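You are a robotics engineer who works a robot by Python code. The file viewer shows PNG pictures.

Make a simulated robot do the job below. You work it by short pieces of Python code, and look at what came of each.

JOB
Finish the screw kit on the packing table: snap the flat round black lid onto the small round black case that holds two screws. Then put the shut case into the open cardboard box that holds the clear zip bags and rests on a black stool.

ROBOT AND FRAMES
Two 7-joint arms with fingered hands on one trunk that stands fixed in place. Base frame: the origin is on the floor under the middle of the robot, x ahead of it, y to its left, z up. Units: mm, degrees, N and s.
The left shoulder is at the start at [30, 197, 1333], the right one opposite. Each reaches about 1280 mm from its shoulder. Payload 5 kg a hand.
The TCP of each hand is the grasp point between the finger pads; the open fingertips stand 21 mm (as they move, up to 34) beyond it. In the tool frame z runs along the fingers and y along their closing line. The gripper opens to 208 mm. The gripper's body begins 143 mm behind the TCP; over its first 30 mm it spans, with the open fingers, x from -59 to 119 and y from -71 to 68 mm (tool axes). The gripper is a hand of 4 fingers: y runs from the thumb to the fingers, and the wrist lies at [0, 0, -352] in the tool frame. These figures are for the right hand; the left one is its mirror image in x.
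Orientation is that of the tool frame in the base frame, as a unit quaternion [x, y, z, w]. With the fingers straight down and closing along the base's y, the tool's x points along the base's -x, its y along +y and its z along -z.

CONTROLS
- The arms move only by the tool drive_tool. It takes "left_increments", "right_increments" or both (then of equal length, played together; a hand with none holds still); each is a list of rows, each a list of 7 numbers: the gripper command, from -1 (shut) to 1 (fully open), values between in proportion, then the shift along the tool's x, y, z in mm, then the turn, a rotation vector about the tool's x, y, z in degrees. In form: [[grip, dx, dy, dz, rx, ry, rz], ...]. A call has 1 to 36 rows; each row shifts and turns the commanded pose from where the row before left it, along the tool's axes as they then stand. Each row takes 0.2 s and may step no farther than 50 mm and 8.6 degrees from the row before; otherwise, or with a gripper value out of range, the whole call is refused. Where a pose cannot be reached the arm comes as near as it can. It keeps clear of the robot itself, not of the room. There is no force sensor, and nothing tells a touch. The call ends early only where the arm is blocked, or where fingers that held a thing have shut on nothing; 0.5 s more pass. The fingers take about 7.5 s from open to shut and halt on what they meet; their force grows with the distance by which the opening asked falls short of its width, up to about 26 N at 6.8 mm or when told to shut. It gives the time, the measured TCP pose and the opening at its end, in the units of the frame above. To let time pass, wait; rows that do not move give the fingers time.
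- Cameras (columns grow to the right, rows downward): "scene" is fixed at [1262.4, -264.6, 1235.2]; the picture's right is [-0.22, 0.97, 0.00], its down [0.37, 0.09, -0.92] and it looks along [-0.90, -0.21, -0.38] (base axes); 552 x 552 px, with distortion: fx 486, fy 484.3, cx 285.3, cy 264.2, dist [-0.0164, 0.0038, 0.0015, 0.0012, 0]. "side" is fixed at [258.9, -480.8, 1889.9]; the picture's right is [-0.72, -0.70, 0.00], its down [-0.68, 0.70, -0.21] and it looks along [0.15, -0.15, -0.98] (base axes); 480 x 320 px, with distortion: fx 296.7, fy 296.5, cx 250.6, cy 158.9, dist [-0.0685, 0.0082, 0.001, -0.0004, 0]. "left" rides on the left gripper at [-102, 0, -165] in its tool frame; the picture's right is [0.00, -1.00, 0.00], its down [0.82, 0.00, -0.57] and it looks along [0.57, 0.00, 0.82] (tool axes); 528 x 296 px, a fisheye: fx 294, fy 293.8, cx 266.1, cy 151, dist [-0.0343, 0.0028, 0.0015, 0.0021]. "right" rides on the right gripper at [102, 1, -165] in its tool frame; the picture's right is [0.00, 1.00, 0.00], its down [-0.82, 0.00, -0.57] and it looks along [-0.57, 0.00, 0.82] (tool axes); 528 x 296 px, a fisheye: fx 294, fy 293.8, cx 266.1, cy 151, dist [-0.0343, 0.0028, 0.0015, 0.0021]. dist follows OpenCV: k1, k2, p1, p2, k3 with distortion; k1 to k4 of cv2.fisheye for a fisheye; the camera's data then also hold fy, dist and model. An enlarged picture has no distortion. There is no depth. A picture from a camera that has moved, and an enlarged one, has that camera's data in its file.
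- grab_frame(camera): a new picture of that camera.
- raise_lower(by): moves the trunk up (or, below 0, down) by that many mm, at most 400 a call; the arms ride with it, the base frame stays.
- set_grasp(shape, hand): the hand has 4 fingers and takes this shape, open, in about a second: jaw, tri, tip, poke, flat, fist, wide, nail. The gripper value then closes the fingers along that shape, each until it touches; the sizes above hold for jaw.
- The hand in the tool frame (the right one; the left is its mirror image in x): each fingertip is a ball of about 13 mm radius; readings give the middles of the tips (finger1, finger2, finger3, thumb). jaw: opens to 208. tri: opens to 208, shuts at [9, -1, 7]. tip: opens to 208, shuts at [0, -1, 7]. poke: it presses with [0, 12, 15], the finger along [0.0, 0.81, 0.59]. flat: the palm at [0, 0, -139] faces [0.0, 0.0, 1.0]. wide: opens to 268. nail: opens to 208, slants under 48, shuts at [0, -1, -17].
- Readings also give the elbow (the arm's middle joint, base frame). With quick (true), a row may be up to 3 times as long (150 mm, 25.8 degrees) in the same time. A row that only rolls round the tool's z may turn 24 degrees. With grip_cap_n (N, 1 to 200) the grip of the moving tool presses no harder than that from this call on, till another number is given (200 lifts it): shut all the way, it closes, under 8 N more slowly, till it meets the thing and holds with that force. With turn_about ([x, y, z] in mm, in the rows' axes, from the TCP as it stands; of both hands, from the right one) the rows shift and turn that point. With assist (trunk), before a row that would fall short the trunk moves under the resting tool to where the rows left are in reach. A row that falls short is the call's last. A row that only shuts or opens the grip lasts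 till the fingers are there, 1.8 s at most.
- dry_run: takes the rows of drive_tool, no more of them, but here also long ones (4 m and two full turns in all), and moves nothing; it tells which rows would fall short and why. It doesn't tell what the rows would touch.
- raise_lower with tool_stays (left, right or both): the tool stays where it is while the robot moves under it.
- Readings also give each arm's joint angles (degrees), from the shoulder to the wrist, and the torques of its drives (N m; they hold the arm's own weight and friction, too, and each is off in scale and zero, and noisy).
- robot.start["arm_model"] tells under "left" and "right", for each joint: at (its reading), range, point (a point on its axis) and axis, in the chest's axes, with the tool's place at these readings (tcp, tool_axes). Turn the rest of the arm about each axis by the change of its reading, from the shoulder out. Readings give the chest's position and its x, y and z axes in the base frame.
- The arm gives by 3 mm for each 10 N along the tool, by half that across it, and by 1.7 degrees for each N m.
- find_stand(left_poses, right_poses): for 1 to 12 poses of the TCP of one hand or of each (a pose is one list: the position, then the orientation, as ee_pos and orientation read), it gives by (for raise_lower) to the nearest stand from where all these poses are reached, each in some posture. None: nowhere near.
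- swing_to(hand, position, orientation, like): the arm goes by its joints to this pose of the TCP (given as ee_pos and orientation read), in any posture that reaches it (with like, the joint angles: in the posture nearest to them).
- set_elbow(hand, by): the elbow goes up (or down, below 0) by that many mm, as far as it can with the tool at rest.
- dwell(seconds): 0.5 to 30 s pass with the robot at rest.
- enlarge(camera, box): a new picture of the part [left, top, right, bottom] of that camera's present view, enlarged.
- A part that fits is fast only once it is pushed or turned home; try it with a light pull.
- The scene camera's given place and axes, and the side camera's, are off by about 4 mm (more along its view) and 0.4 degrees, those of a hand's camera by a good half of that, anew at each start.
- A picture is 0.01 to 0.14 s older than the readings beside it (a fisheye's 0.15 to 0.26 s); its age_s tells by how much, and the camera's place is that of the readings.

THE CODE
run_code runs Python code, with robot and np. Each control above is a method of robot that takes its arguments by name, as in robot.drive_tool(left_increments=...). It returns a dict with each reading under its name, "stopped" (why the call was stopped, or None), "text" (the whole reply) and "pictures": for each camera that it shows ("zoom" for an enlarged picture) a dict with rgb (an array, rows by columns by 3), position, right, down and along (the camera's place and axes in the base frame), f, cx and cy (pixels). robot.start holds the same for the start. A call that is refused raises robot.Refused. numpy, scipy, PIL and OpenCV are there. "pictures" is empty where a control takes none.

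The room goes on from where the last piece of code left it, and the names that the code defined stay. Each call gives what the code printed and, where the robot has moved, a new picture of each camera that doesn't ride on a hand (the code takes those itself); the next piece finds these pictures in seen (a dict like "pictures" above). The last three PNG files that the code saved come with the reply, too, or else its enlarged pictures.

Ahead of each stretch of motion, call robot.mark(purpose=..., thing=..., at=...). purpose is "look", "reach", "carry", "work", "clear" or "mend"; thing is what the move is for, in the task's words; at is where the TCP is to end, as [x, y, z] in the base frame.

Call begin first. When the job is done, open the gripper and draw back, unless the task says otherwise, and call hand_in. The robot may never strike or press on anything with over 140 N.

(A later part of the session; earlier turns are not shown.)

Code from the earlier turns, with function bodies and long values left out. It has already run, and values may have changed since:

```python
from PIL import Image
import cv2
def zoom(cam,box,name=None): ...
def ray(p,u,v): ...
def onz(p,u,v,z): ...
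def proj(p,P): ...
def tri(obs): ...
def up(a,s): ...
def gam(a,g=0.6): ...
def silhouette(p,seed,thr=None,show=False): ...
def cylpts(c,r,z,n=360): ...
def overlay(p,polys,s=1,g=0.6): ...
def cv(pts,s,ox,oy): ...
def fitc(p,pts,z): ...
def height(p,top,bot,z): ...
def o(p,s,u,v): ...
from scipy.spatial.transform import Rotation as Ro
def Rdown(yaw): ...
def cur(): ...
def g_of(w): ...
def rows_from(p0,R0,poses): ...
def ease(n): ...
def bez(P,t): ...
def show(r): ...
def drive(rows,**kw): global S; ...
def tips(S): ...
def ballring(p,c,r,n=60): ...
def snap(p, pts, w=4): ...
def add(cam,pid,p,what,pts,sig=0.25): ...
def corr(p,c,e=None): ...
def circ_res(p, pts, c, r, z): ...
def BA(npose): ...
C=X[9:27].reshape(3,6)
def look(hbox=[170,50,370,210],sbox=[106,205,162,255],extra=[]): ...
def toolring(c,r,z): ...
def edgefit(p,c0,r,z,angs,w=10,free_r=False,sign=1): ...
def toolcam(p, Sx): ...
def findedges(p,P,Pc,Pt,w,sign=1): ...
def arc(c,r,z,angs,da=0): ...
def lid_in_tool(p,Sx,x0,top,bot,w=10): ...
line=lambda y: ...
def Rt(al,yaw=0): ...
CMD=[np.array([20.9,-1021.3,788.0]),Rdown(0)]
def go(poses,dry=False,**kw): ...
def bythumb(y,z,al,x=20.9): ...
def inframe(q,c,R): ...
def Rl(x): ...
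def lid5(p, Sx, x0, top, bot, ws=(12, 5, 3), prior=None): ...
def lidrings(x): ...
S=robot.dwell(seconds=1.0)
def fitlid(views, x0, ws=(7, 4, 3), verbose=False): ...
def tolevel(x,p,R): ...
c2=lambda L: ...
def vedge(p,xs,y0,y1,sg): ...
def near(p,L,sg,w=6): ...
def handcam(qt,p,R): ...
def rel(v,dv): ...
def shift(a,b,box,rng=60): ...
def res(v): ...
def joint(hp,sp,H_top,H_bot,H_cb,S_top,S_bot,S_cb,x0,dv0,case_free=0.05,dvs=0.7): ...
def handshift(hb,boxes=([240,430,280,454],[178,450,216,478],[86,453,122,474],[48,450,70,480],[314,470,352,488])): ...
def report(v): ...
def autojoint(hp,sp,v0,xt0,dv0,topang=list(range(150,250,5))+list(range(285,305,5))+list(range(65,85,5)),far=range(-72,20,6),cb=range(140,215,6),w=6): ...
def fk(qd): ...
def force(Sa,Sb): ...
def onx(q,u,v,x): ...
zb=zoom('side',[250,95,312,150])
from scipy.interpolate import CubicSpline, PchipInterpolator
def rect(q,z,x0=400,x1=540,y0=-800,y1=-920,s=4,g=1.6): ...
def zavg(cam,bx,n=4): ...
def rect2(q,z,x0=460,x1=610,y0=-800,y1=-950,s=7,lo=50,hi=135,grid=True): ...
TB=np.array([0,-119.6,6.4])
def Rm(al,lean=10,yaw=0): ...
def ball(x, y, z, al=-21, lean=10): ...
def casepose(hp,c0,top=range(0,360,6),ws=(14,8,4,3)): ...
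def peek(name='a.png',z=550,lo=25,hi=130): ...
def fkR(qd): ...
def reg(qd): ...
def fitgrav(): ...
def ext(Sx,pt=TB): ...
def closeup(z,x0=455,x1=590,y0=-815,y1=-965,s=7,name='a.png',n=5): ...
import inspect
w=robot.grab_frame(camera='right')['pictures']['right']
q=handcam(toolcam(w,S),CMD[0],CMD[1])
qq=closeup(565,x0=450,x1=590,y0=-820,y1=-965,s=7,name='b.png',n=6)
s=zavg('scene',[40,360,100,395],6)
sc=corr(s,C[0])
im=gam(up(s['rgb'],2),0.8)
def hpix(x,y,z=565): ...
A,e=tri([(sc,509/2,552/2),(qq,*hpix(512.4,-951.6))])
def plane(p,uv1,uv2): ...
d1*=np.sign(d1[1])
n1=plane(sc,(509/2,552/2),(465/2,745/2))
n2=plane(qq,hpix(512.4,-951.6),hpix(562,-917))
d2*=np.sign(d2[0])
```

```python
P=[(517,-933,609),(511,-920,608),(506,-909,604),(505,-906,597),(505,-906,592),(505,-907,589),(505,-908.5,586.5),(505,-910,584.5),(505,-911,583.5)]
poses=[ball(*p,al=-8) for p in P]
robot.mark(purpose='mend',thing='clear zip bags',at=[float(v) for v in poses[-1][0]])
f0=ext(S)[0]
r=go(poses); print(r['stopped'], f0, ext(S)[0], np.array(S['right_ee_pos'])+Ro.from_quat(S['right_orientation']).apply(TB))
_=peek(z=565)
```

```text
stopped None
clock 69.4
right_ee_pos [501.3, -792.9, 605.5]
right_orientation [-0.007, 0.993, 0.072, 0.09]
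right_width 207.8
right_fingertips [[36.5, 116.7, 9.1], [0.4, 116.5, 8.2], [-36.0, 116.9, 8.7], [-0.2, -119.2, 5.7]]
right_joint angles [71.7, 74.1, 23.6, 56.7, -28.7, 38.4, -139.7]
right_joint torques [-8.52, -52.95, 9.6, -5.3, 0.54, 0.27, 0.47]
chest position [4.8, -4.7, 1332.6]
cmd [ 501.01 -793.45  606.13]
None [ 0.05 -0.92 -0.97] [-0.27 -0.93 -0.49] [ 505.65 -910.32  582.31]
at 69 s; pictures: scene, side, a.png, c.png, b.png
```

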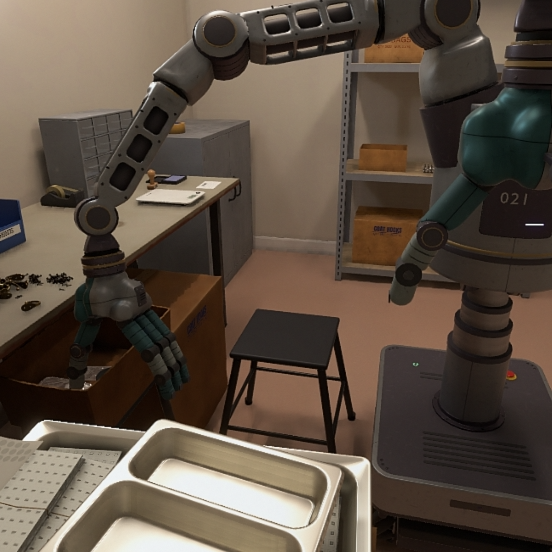

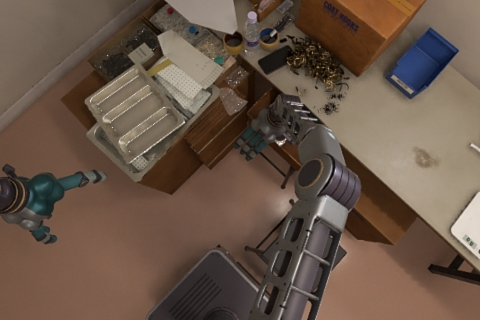

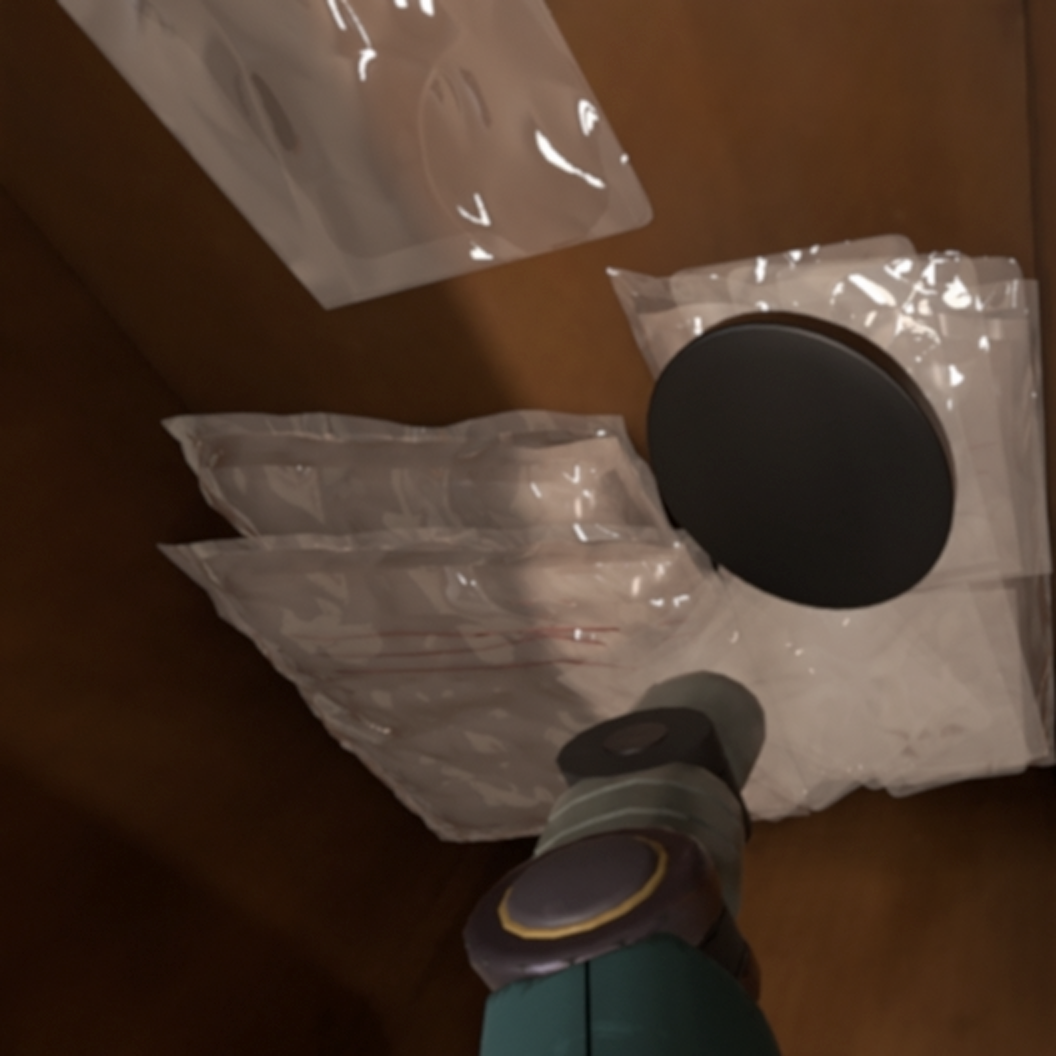

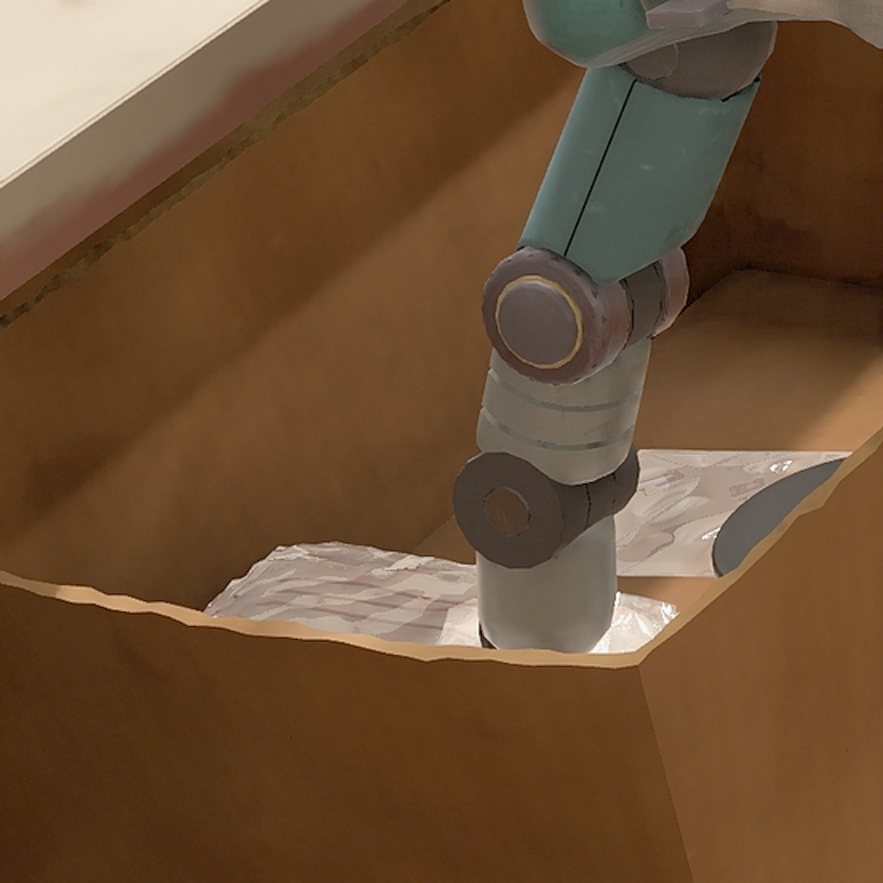

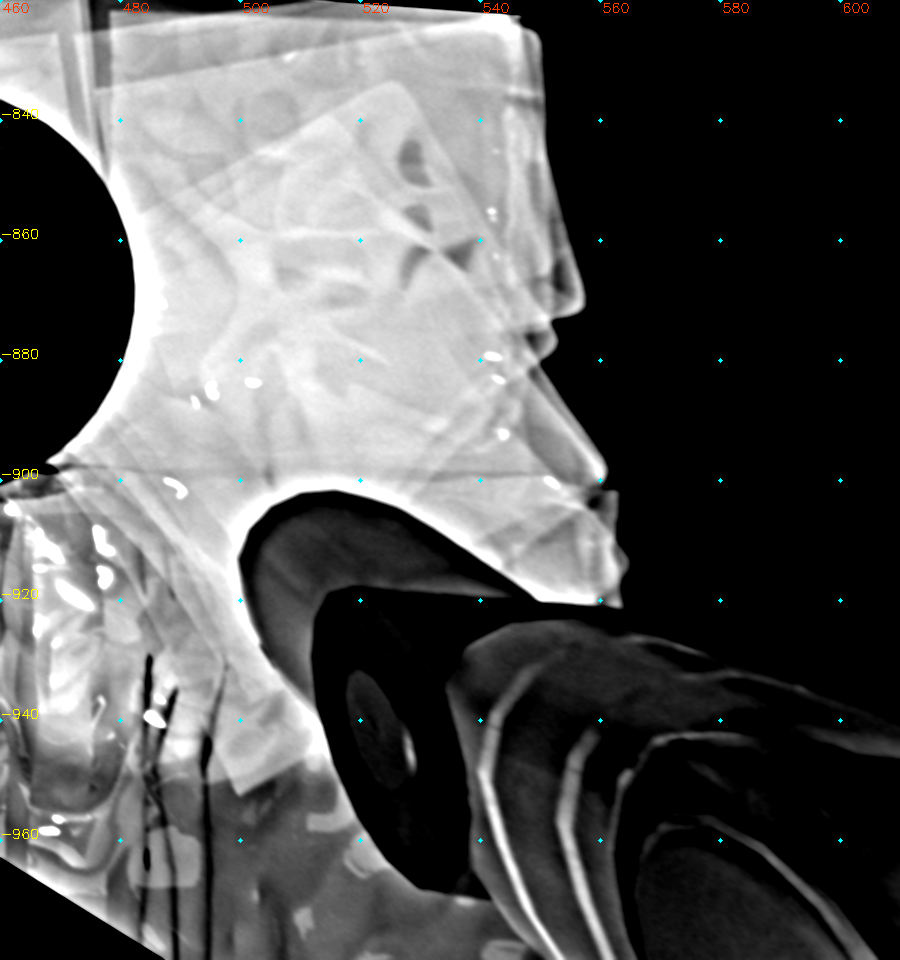

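```python
print(S["right joints allow a turn about the tool's z of"])
s=zoom('scene',[50,250,220,420]); sc=corr(s,C[0])
im=np.ascontiguousarray(gam(up(s['rgb'],2),0.55))
Rn=Ro.from_quat(S['right_orientation']); pn=np.array(S['right_ee_pos'])
for y in range(0,141,20):
    for z in range(-160,21,20):
        u,v=proj(sc,pn+Rn.apply([-37,y,z]))*2; cv2.circle(im,(int(u),int(v)),2,(255,255,0),-1)
        if z==20: cv2.putText(im,str(y),(int(u)-10,int(v)+15),0,.4,(255,255,0))
        if y==140: cv2.putText(im,str(z),(int(u)+5,int(v)),0,.4,(255,255,0))
for y in range(-140,-19,20):
    for z in range(-220,21,20):
        u,v=proj(sc,pn+Rn.apply([0,y,z]))*2; cv2.circle(im,(int(u),int(v)),2,(255,0,0),-1)
        if z==20: cv2.putText(im,str(y),(int(u)-20,int(v)+15),0,.4,(255,0,0))
        if y==-140: cv2.putText(im,str(z),(int(u)-45,int(v)),0,.4,(255,0,0))
Image.fromarray(im).save('a.png')
```

```text
[350.0, -40.0]
at 69 s; pictures: a.png
```

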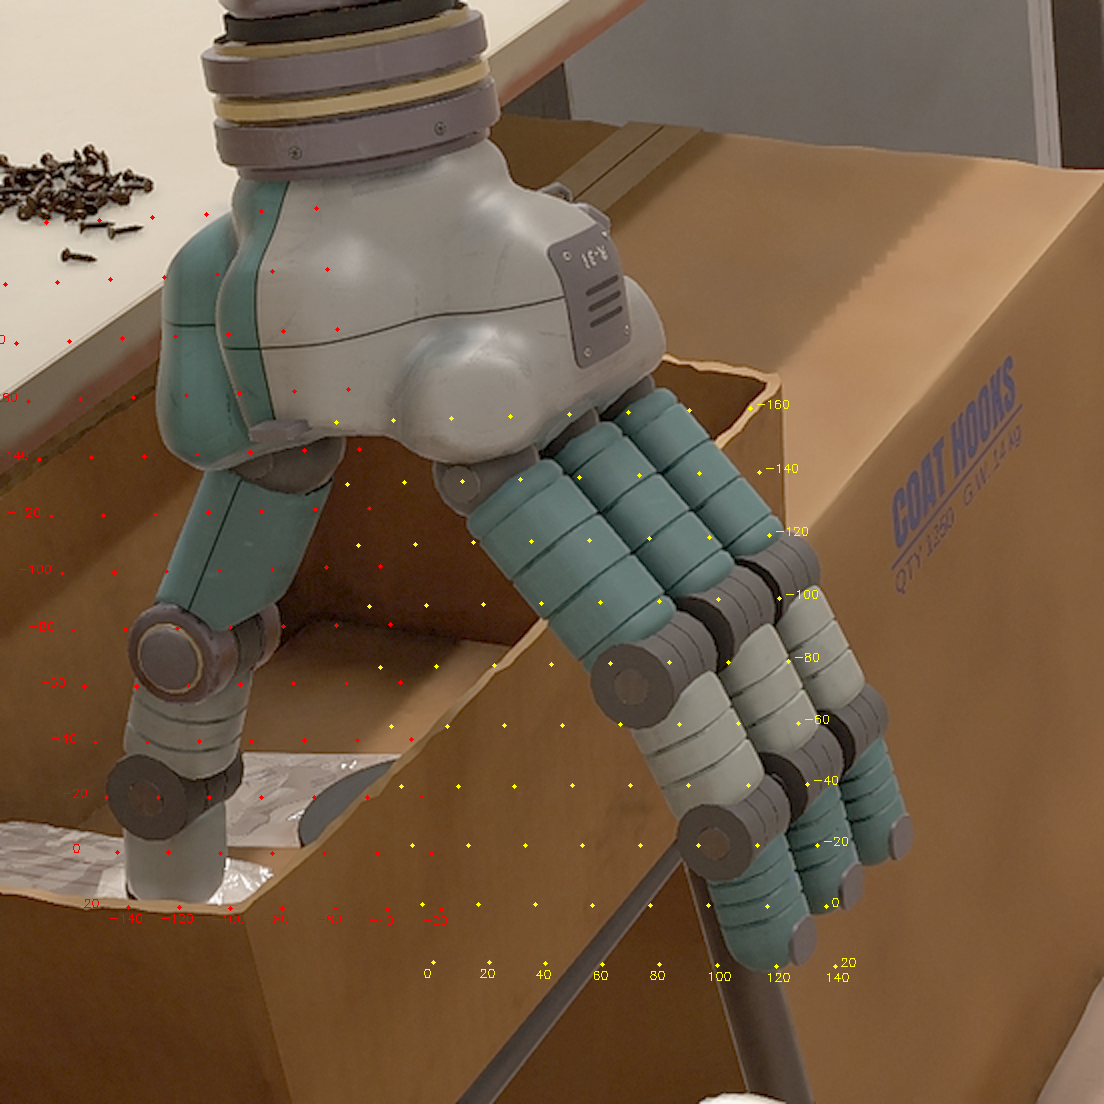

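```python
def _seg(ps,r): 
    return [(np.array(a)+(np.array(b)-np.array(a))*t,r) for a,b in zip(ps[:-1],ps[1:]) for t in np.linspace(0,1,8)]
HM={}
for n,x in (('f1',37),('f2',0),('f3',-37)): HM[n]=_seg([(x,40,-145),(x,84,-80),(x,106,-28),(x,117,8)],18)
HM['th']=_seg([(0,-50,-140),(0,-93,-76),(0,-113,-25),(0,-119.6,6.4)],19)
HM['body']=_seg([(-30,-52,-160),(-30,-52,-200),(30,-52,-200),(30,-52,-160),(-30,-52,-160),(-42,-20,-160),(-42,45,-160)],22)
HM['cam']=_seg([(102,0,-165),(102,0,-185)],25)
OB={'table':([-500,-1600,720],[1200,-951,751]),'near':([252,-804,515],[600,-799,655]),'end':([595,-1040,515],[600,-799,655]),'cab':([676,-960,0],[1200,-300,800])}
def clear(p):
    out={}
    for on,(lo,hi) in OB.items():
        best=(1e9,'')
        for n,L in HM.items():
            for c,r in L:
                w=p[0]+p[1].apply(c); d=np.linalg.norm(w-np.clip(w,lo,hi))-r
                if d<best[0]: best=(round(float(d)),n)
        out[on]=best
    return out
def bally(x,y,z,al=0,lean=10,yaw=0):
    R=Rm(al,lean,yaw); return (np.array([x,y,z],float)-R.apply(TB),R,1)
for a in [(520,-940,608,-8,10,0),(505,-911,583,-8,10,0),(507,-939,582,-5,10,-12),(510,-967,582,-2,10,-24),(510,-967,582,0,10,-24),(510,-967,582,2,10,-24),(510,-967,582,2,10,-20),(512,-964,582,1,10,-25)]:
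    p=bally(*a); print(a,p[0],clear(p), robot.dry_run(right_increments=rows_from(CMD[0],CMD[1],[p]))['text'][:60])
```

```text
(520, -940, 608, -8, 10, 0) [ 516.01 -822.45  630.63] {'table': (17, 'th'), 'near': (54, 'f1'), 'end': (56, 'th'), 'cab': (107, 'f3')} every row is in reach
right fingertips at the last pose, as 
(505, -911, 583, -8, 10, 0) [ 501.01 -793.45  605.63] {'table': (54, 'th'), 'near': (62, 'f1'), 'end': (71, 'th'), 'cab': (122, 'f3')} every row is in reach
right fingertips at the last pose, as 
(507, -939, 582, -5, 10, -12) [ 528.36 -823.    602.83] {'table': (34, 'th'), 'near': (40, 'f3'), 'end': (46, 'f3'), 'cab': (70, 'f3')} every row is in reach
right fingertips at the last pose, as 
(510, -967, 582, -2, 10, -24) [ 555.95 -858.01  600.84] {'table': (7, 'body'), 'near': (7, 'f3'), 'end': (7, 'f3'), 'cab': (21, 'f3')} every row is in reach
right fingertips at the last pose, as 
(510, -967, 582, 0, 10, -24) [ 556.8  -857.74  596.75] {'table': (12, 'body'), 'near': (6, 'f3'), 'end': (6, 'f3'), 'cab': (20, 'f3')} every row is in reach
right fingertips at the last pose, as 
(510, -967, 582, 2, 10, -24) [ 557.58 -857.6   592.65] {'table': (17, 'body'), 'near': (5, 'f3'), 'end': (5, 'f3'), 'cab': (18, 'f3')} every row is in reach
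right fingertips at the last pose, as 
(510, -967, 582, 2, 10, -20) [ 549.95 -854.47  591.3 ] {'table': (21, 'body'), 'near': (3, 'f3'), 'end': (3, 'f3'), 'cab': (32, 'f3')} every row is in reach
right fingertips at the last pose, as 
(512, -964, 582, 1, 10, -25) [ 561.07 -855.52  595.03] {'table': (16, 'body'), 'near': (10, 'f2'), 'end': (10, 'f3'), 'cab': (14, 'f3')} every row is in reach
right fingertips at the last pose, as
at 69 s; pictures: scene, side
```

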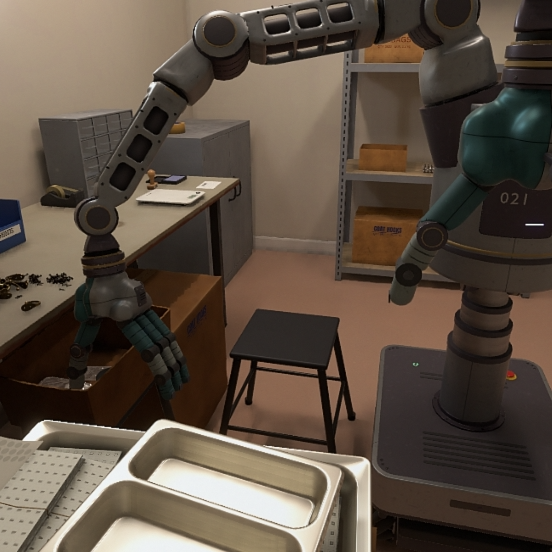

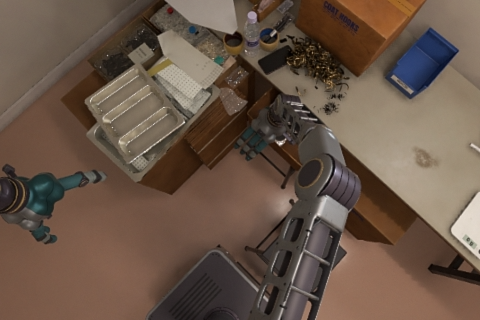

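```python
a0=np.array([505,-911,582.3,-8,10,0]); a1=np.array([507,-935,582.0,-5,9,-13])
poses=[bally(*a0)]+[bally(*(a0+(a1-a0)*t)) for t in np.linspace(0,1,8)[1:]]
robot.mark(purpose='mend',thing='clear zip bags',at=[float(v) for v in poses[-1][0]])
r=go(poses); print(r['stopped'], ext(S)[0], np.array(S['right_ee_pos'])+Ro.from_quat(S['right_orientation']).apply(TB))
_=peek(z=565)
```

```text
stopped None
clock 71.4
right_ee_pos [532.2, -819.4, 603.1]
right_orientation [0.11, 0.989, 0.055, 0.082]
right_width 207.8
right_fingertips [[36.5, 116.7, 9.1], [0.4, 116.5, 8.2], [-36.0, 116.9, 8.7], [0.1, -119.1, 5.6]]
right_joint angles [67.5, 76.3, 19.9, 49.9, -26.1, 38.8, -126.6]
right_joint torques [-9.59, -52.98, 6.58, -7.55, 0.31, -0.09, 0.47]
chest position [4.9, -4.6, 1332.6]
cmd [ 530.72 -819.45  602.77]
None [-0.33  0.64  2.51] [ 508.37 -934.8   581.66]
at 71 s; pictures: scene, side, a.png, c.png, b.png
```

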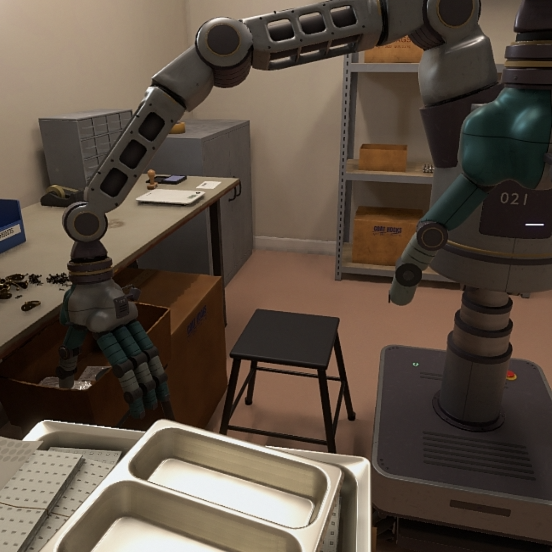

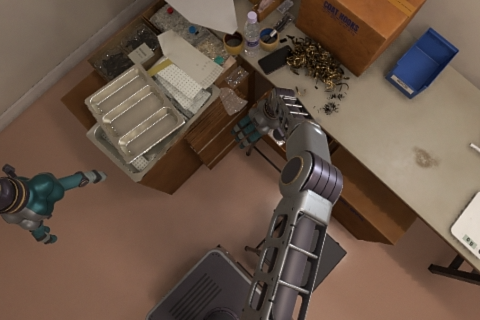

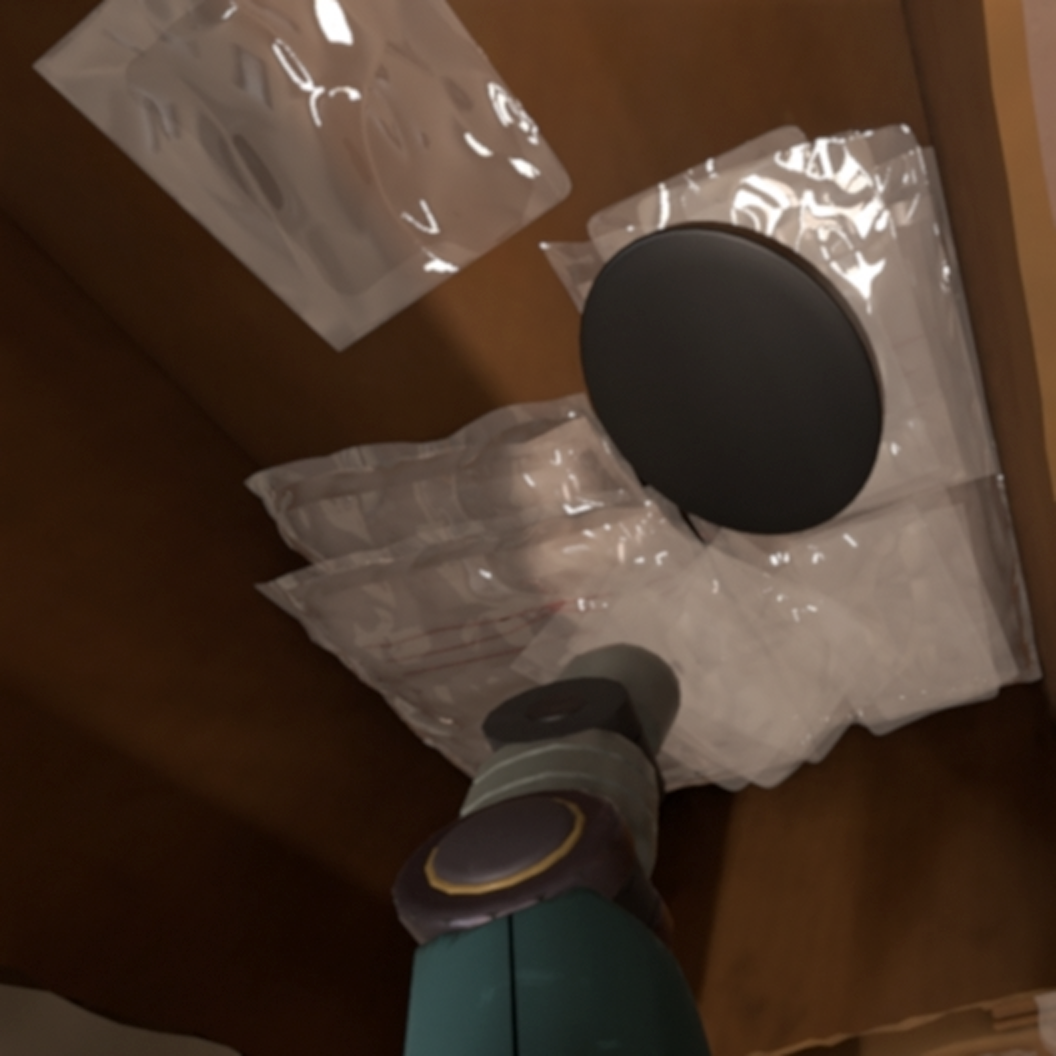

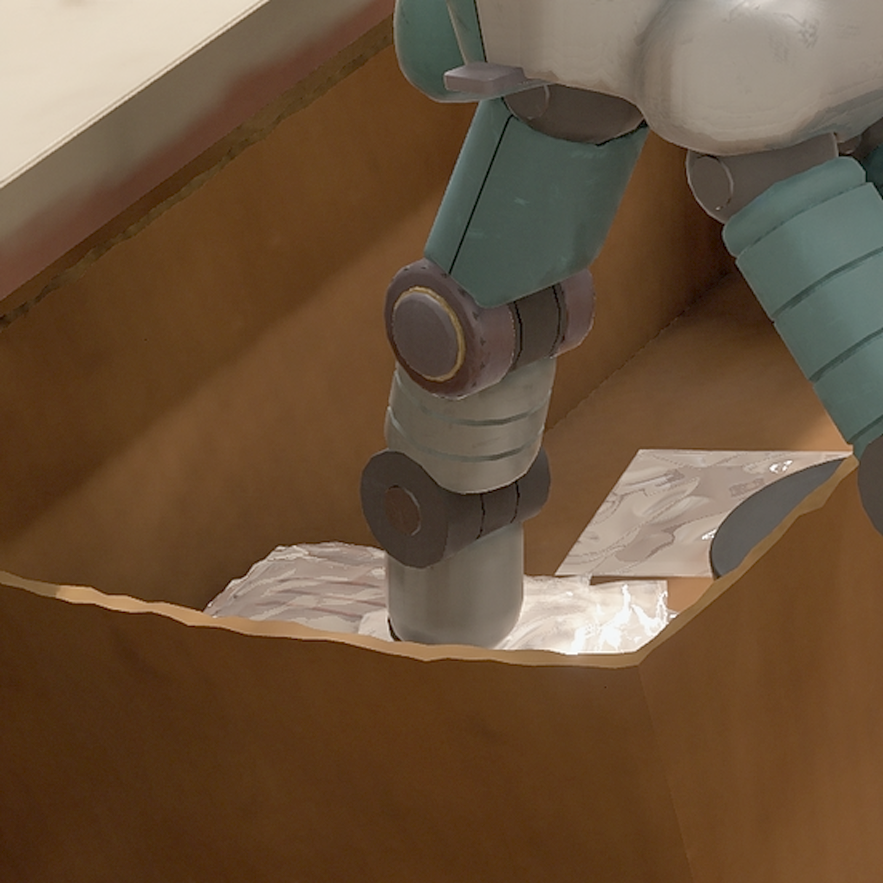

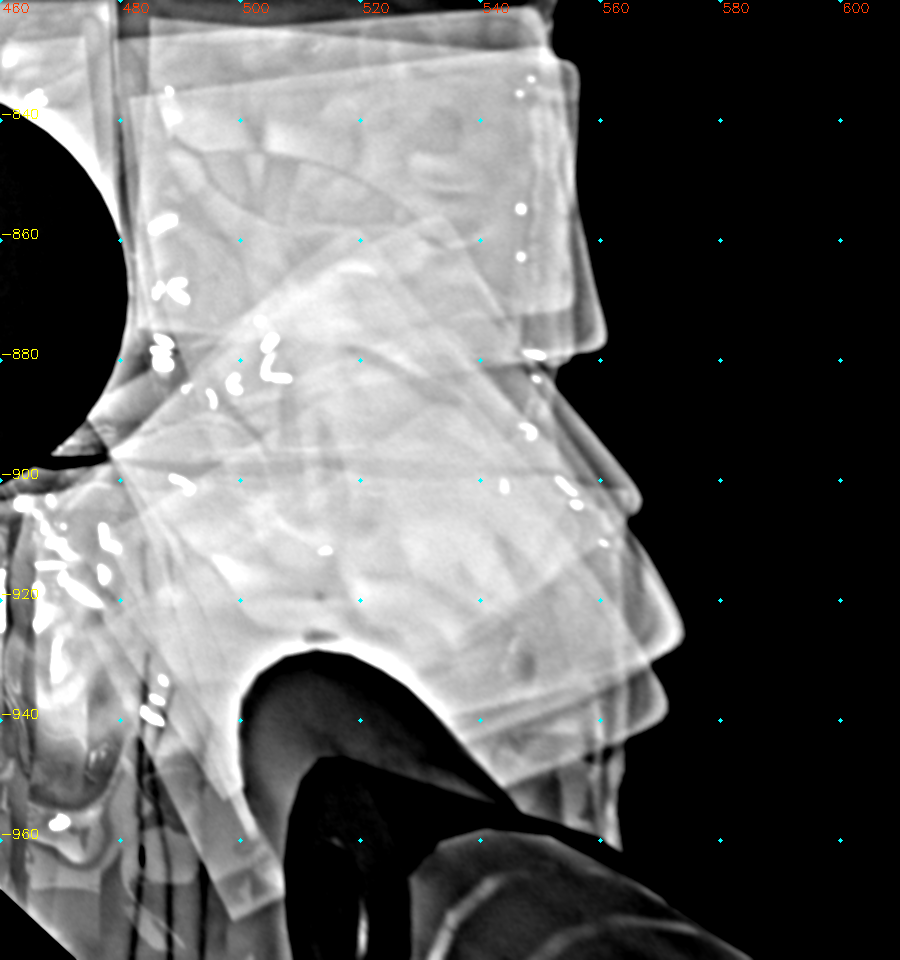

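```python
qq=closeup(565,x0=455,x1=590,y0=-840,y1=-985,s=7,name='b.png',n=8)
s=zavg('scene',[50,360,100,395],6); sc=corr(s,C[0]); Image.fromarray(gam(up(s['rgb'],2),1.0)).save('a.png'); print(qq['position'])
```

```text
[ 406.42 -810.38  746.77]
at 71 s; pictures: b.png, a.png
```

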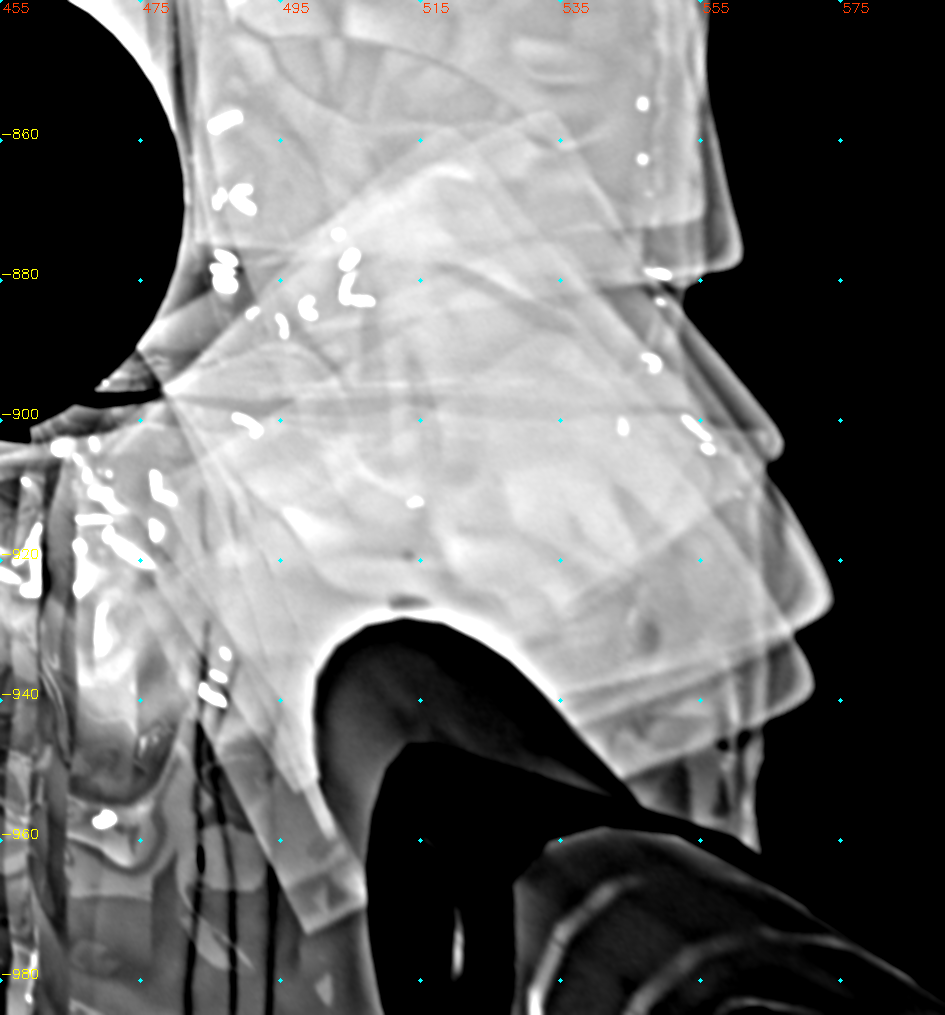

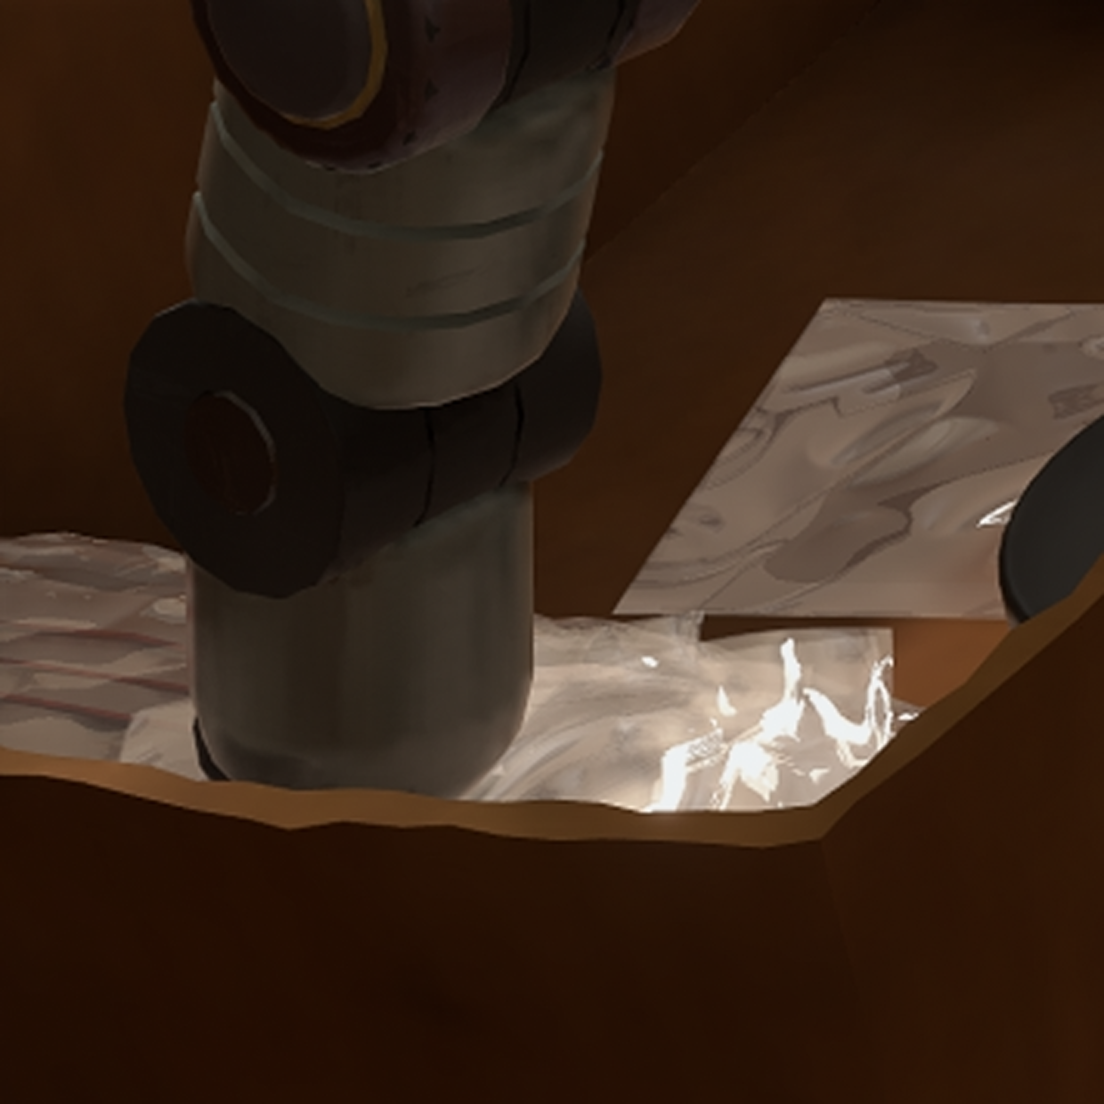

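```python
def mosaic(z,x0=455,x1=590,y0=-840,y1=-985,s=7,n=6,tile=46):
    xs=np.arange(x0,x1,1/s); ys=np.arange(y0,y1,-1/s); XX,YY=np.meshgrid(xs,ys); PP=np.stack([XX.ravel(),YY.ravel(),np.full(XX.size,float(z))],1)
    w=robot.grab_frame(camera='right')['pictures']['right']; q=handcam(toolcam(w,S),CMD[0],CMD[1])
    uv=proj(q,PP[::97]); u0,v0=np.maximum(uv.min(0),0).astype(int); u1,v1=np.minimum(uv.max(0),[528,296]).astype(int)
    acc=np.zeros(XX.shape+(3,)); wt=np.zeros(XX.shape)
    for u in np.linspace(u0,u1-tile,int(np.ceil((u1-u0-tile)/(tile*.75)))+1).astype(int):
        for v in np.linspace(v0,v1-tile,int(np.ceil((v1-v0-tile)/(tile*.75)))+1).astype(int):
            h=zavg('right',[int(u),int(v),int(u+tile),int(v+tile)],n); c=handcam(toolcam(h,S),CMD[0],CMD[1])
            p=proj(c,PP).astype(np.float32); U,V=p[:,0].reshape(XX.shape),p[:,1].reshape(XX.shape); H,W=h['fl'].shape[:2]
            ww=np.clip(np.minimum(np.minimum(U,W-1-U),np.minimum(V,H-1-V)),0,None)**2
            acc+=cv2.remap(h['fl'],U,V,cv2.INTER_CUBIC)*ww[...,None]; wt+=ww
    return acc/np.maximum(wt,1e-6)[...,None]
def showm(M,name,x0=455,y0=-840,s=7,mode='grad',k=1):
    g=M[...,2].astype(np.float32)
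    if mode=='grad':
        b=cv2.GaussianBlur(g,(0,0),1.6); m=np.hypot(cv2.Sobel(b,-1,1,0),cv2.Sobel(b,-1,0,1))/8; im=1-np.clip(m/(0.6*k),0,1)**.8
    else:
        hi=np.percentile(g,97); im=np.clip(g/hi,0,1.03)**3/1.1
    im=cv2.cvtColor((255*np.clip(im,0,1)).astype(np.uint8),cv2.COLOR_GRAY2RGB)
    for x in range((x0+19)//20*20,x0+g.shape[1]//s,20):
        cv2.putText(im,str(x),((x-x0)*s-12,12),0,.45,(255,60,0))
        for y in range(y0//20*20,y0-g.shape[0]//s,-20): cv2.circle(im,((x-x0)*s,(y0-y)*s),2,(255,0,0),-1); cv2.putText(im,str(y),(0,(y0-y)*s+4),0,.45,(0,140,255))
    Image.fromarray(im).save(name)
M=mosaic(565,n=3); showm(M,'a.png'); showm(M,'b.png',mode='int')
```

```text
at 71 s; pictures: a.png, b.png
```

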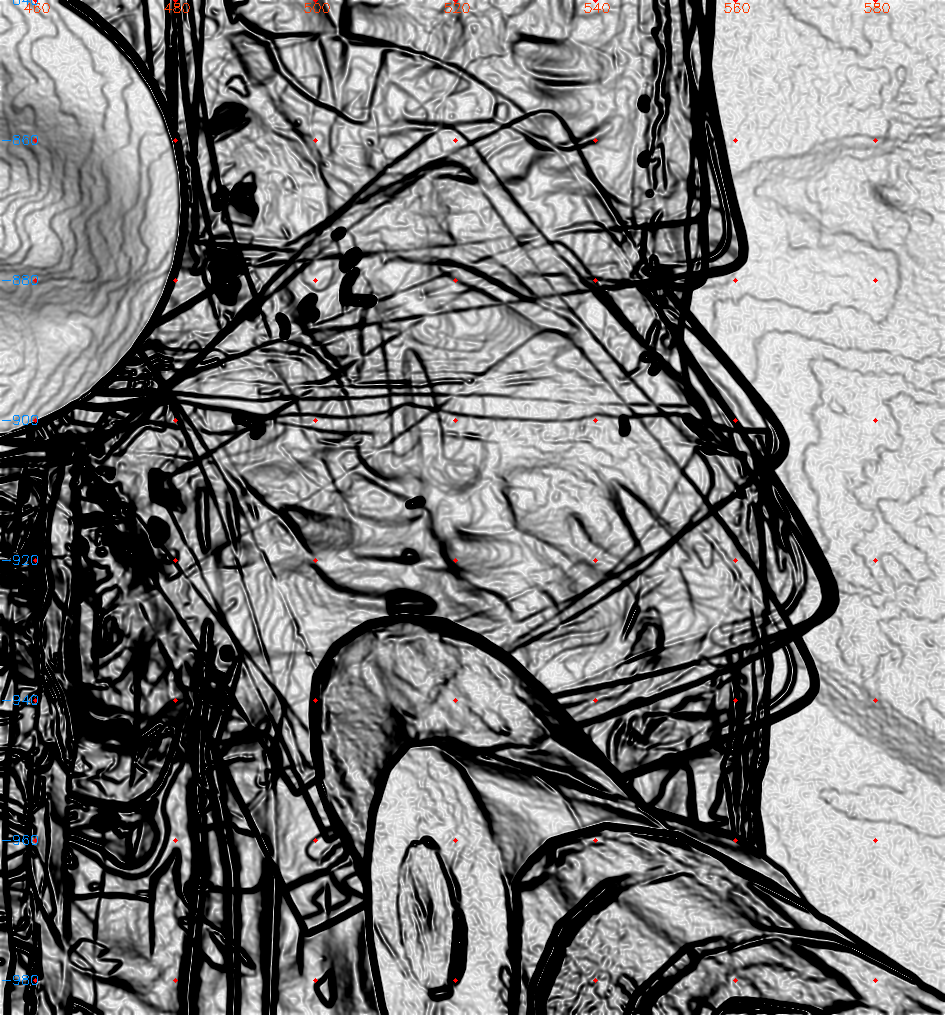

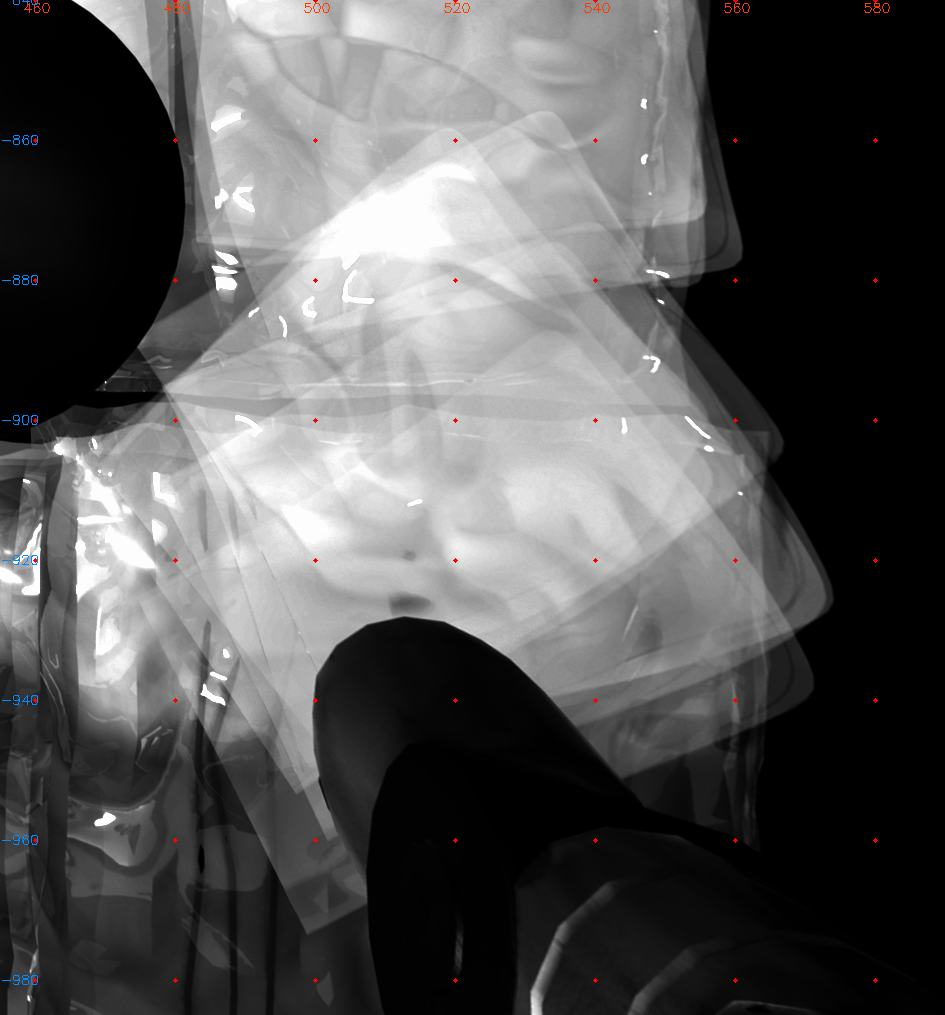

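```python
print(tri([(sc,892/2,628/2),(qq,*hpix(478.3,-895.4))]))
print(tri([(sc,130/2,710/2),(qq,*hpix(498.8,-973.4))]))
from scipy.optimize import least_squares
def fitq(cs,L=80,W=56):
    loc=np.array([[-L/2,-W/2,0],[L/2,-W/2,0],[L/2,W/2,0],[-L/2,W/2,0]]); cam=qq['position']
    def f(p):
        w=p[:3]+Ro.from_rotvec(p[3:]).apply(loc); t=(565-cam[2])/(w[:,2]-cam[2]); return ((cam+(w-cam)*t[:,None])[:,:2]-cs).ravel()
    r=least_squares(f,[*np.mean(cs,0),560,0,0,.5]); p=r.x; print(np.round(p[:3]),np.round(Ro.from_rotvec(p[3:]).as_euler('xyz',degrees=True)),np.round(np.abs(r.fun).max(),1), np.round((p[:3]+Ro.from_rotvec(p[3:]).apply(loc))[:,2]))
fitq(np.array([(498.8,-973.4),(572.5,-939),(535,-885.5),(476,-925)]))
zc=corr(zb,C[1])
for nm,cs,z in (('far',[(510,20),(667,168),(575,258),(413,105)],566),('near',[(385,118),(560,262),(478,372),(305,220)],566),('floor',[(672,351),(795,423),(694,590),(570,517)],521)):
    W_=np.array([onz(zc,u/2,v/2,z) for u,v in cs])[:,:2]; d=np.roll(W_,-1,0)-W_
    print(nm,np.round(W_).tolist(),np.round(np.linalg.norm(d,axis=1)),np.round((np.degrees(np.arctan2(d[:,1],d[:,0]))+45)%90-45))
w=robot.grab_frame(camera='right')['pictures']['right']; q=handcam(toolcam(w,S),CMD[0],CMD[1]); print(proj(q,[[470,-850,560],[580,-850,560],[580,-975,560],[470,-975,560]]))
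h=zavg('right',[90,130,215,240],4); Image.fromarray(gam(up(h['rgb'],2),0.9)).save('a.png')
```

```text
(array([ 476.55, -894.41,  571.72]), [np.float64(2.0255905277401007), np.float64(2.0255905277404396)])
(array([ 498.14, -971.81,  565.73]), [np.float64(0.6960684772189724), np.float64(0.6960684772190555)])
[ 528. -939.  552.] [-10.  -4.  31.] 3.8 [555. 560. 550. 545.]
far [[559.0, -1014.0], [469.0, -1012.0], [469.0, -957.0], [562.0, -959.0]] [90. 55. 93. 55.] [-2. -1. -1. -3.]
near [[567.0, -947.0], [473.0, -951.0], [464.0, -894.0], [559.0, -892.0]] [94. 58. 95. 56.] [3. 8. 1. 7.]
floor [[420.0, -971.0], [362.0, -984.0], [343.0, -901.0], [401.0, -888.0]] [59. 85. 59. 85.] [12. 12. 12. 13.]
[[195.1   37.97]
 [238.35 151.61]
 [119.91 180.53]
 [ 57.7   93.75]]
at 71 s; pictures: a.png
```

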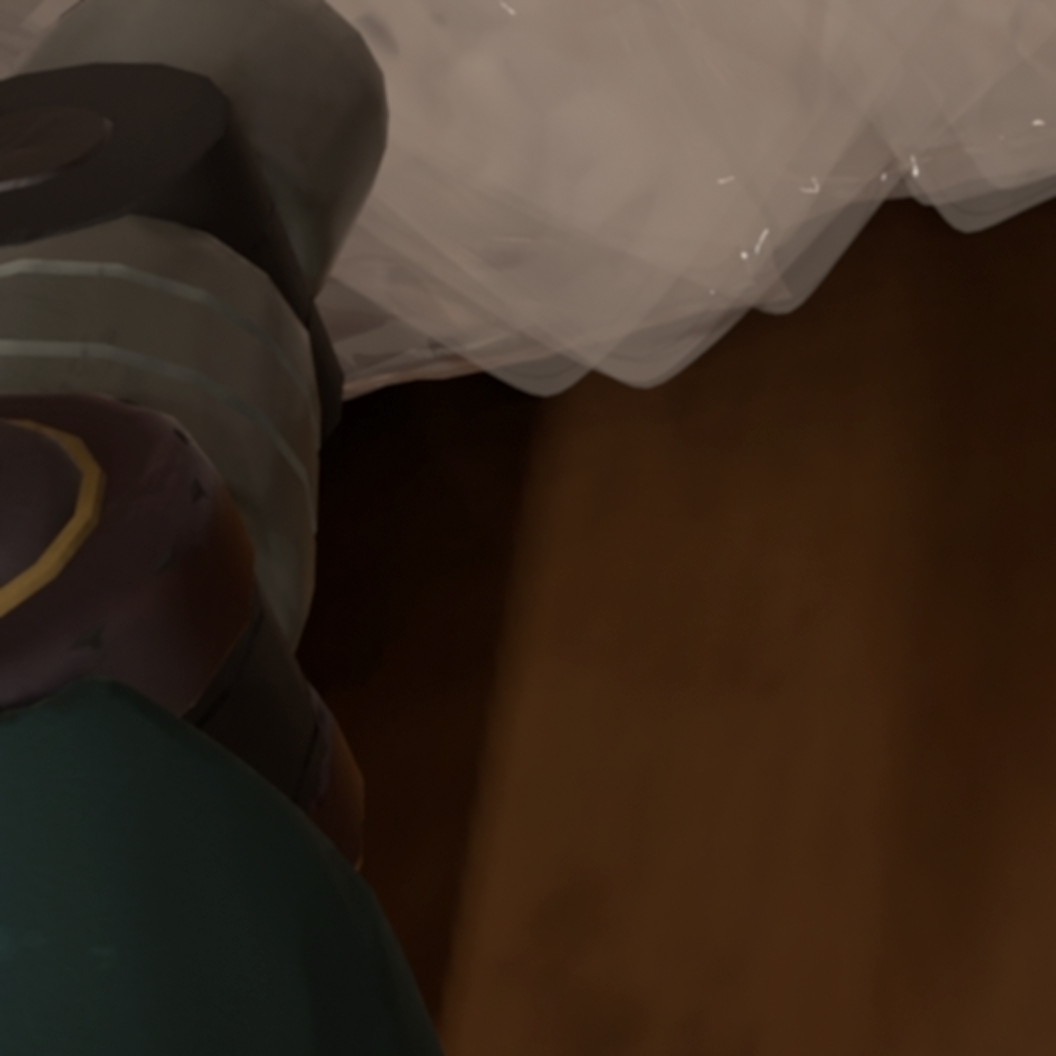

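```python
K=np.array([[507,-935,582,-5,9,-13],[508,-934,589,-5,9,-12],[522,-922,595,-6,9,-4],[536,-914,591,-7,9,3],[538,-913,585,-7,9,4],[538,-913,582.5,-7,9,4]],float)
ip=PchipInterpolator([0,1.5,3.5,5.5,7,8],K)
poses=[bally(*ip(t)) for t in range(1,9)]
a0=np.array([538,-913,582.2,-7,9,4]); a1=np.array([536,-950,582.0,-3,8,-7])
poses+=[bally(*a0)]+[bally(*(a0+(a1-a0)*t)) for t in np.linspace(0,1,10)[1:]]
print(clear(poses[-1]),clear(poses[8]),clear(bally(535,-968,582,-1,8,-11)))
robot.mark(purpose='mend',thing='clear zip bags',at=[float(v) for v in poses[-1][0]])
r=go(poses); print(r['stopped'], ext(S)[0], np.array(S['right_ee_pos'])+Ro.from_quat(S['right_orientation']).apply(TB))
_=peek(z=565)
M=mosaic(565,y0=-850,y1=-1000,n=2); showm(M,'b.png',y0=-850,mode='int')
```

```text
{'table': (29, 'th'), 'near': (33, 'f3'), 'end': (35, 'f3'), 'cab': (59, 'f3')} {'table': (54, 'th'), 'near': (57, 'f1'), 'end': (38, 'th'), 'cab': (104, 'f3')} {'table': (17, 'th'), 'near': (13, 'f3'), 'end': (13, 'f3'), 'cab': (43, 'f3')}
stopped None
clock 75.5
right_ee_pos [551.5, -831.5, 594.2]
right_orientation [0.058, 0.995, 0.032, 0.07]
right_width 207.8
right_fingertips [[36.5, 116.7, 9.1], [0.4, 116.5, 8.2], [-36.0, 116.9, 8.7], [-0.4, -118.4, 6.2]]
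right_joint angles [64.6, 79.5, 19.3, 42.8, -28.4, 41.9, -130.2]
right_joint torques [-11.31, -55.94, 6.07, -9.04, 0.26, -0.18, 0.46]
chest position [5.3, -4.6, 1332.6]
cmd [ 548.61 -831.79  596.55]
None [-0.16 -0.26 -0.81] [ 539.14 -949.69  579.28]
at 75 s; pictures: scene, side, a.png, c.png, b.png
```

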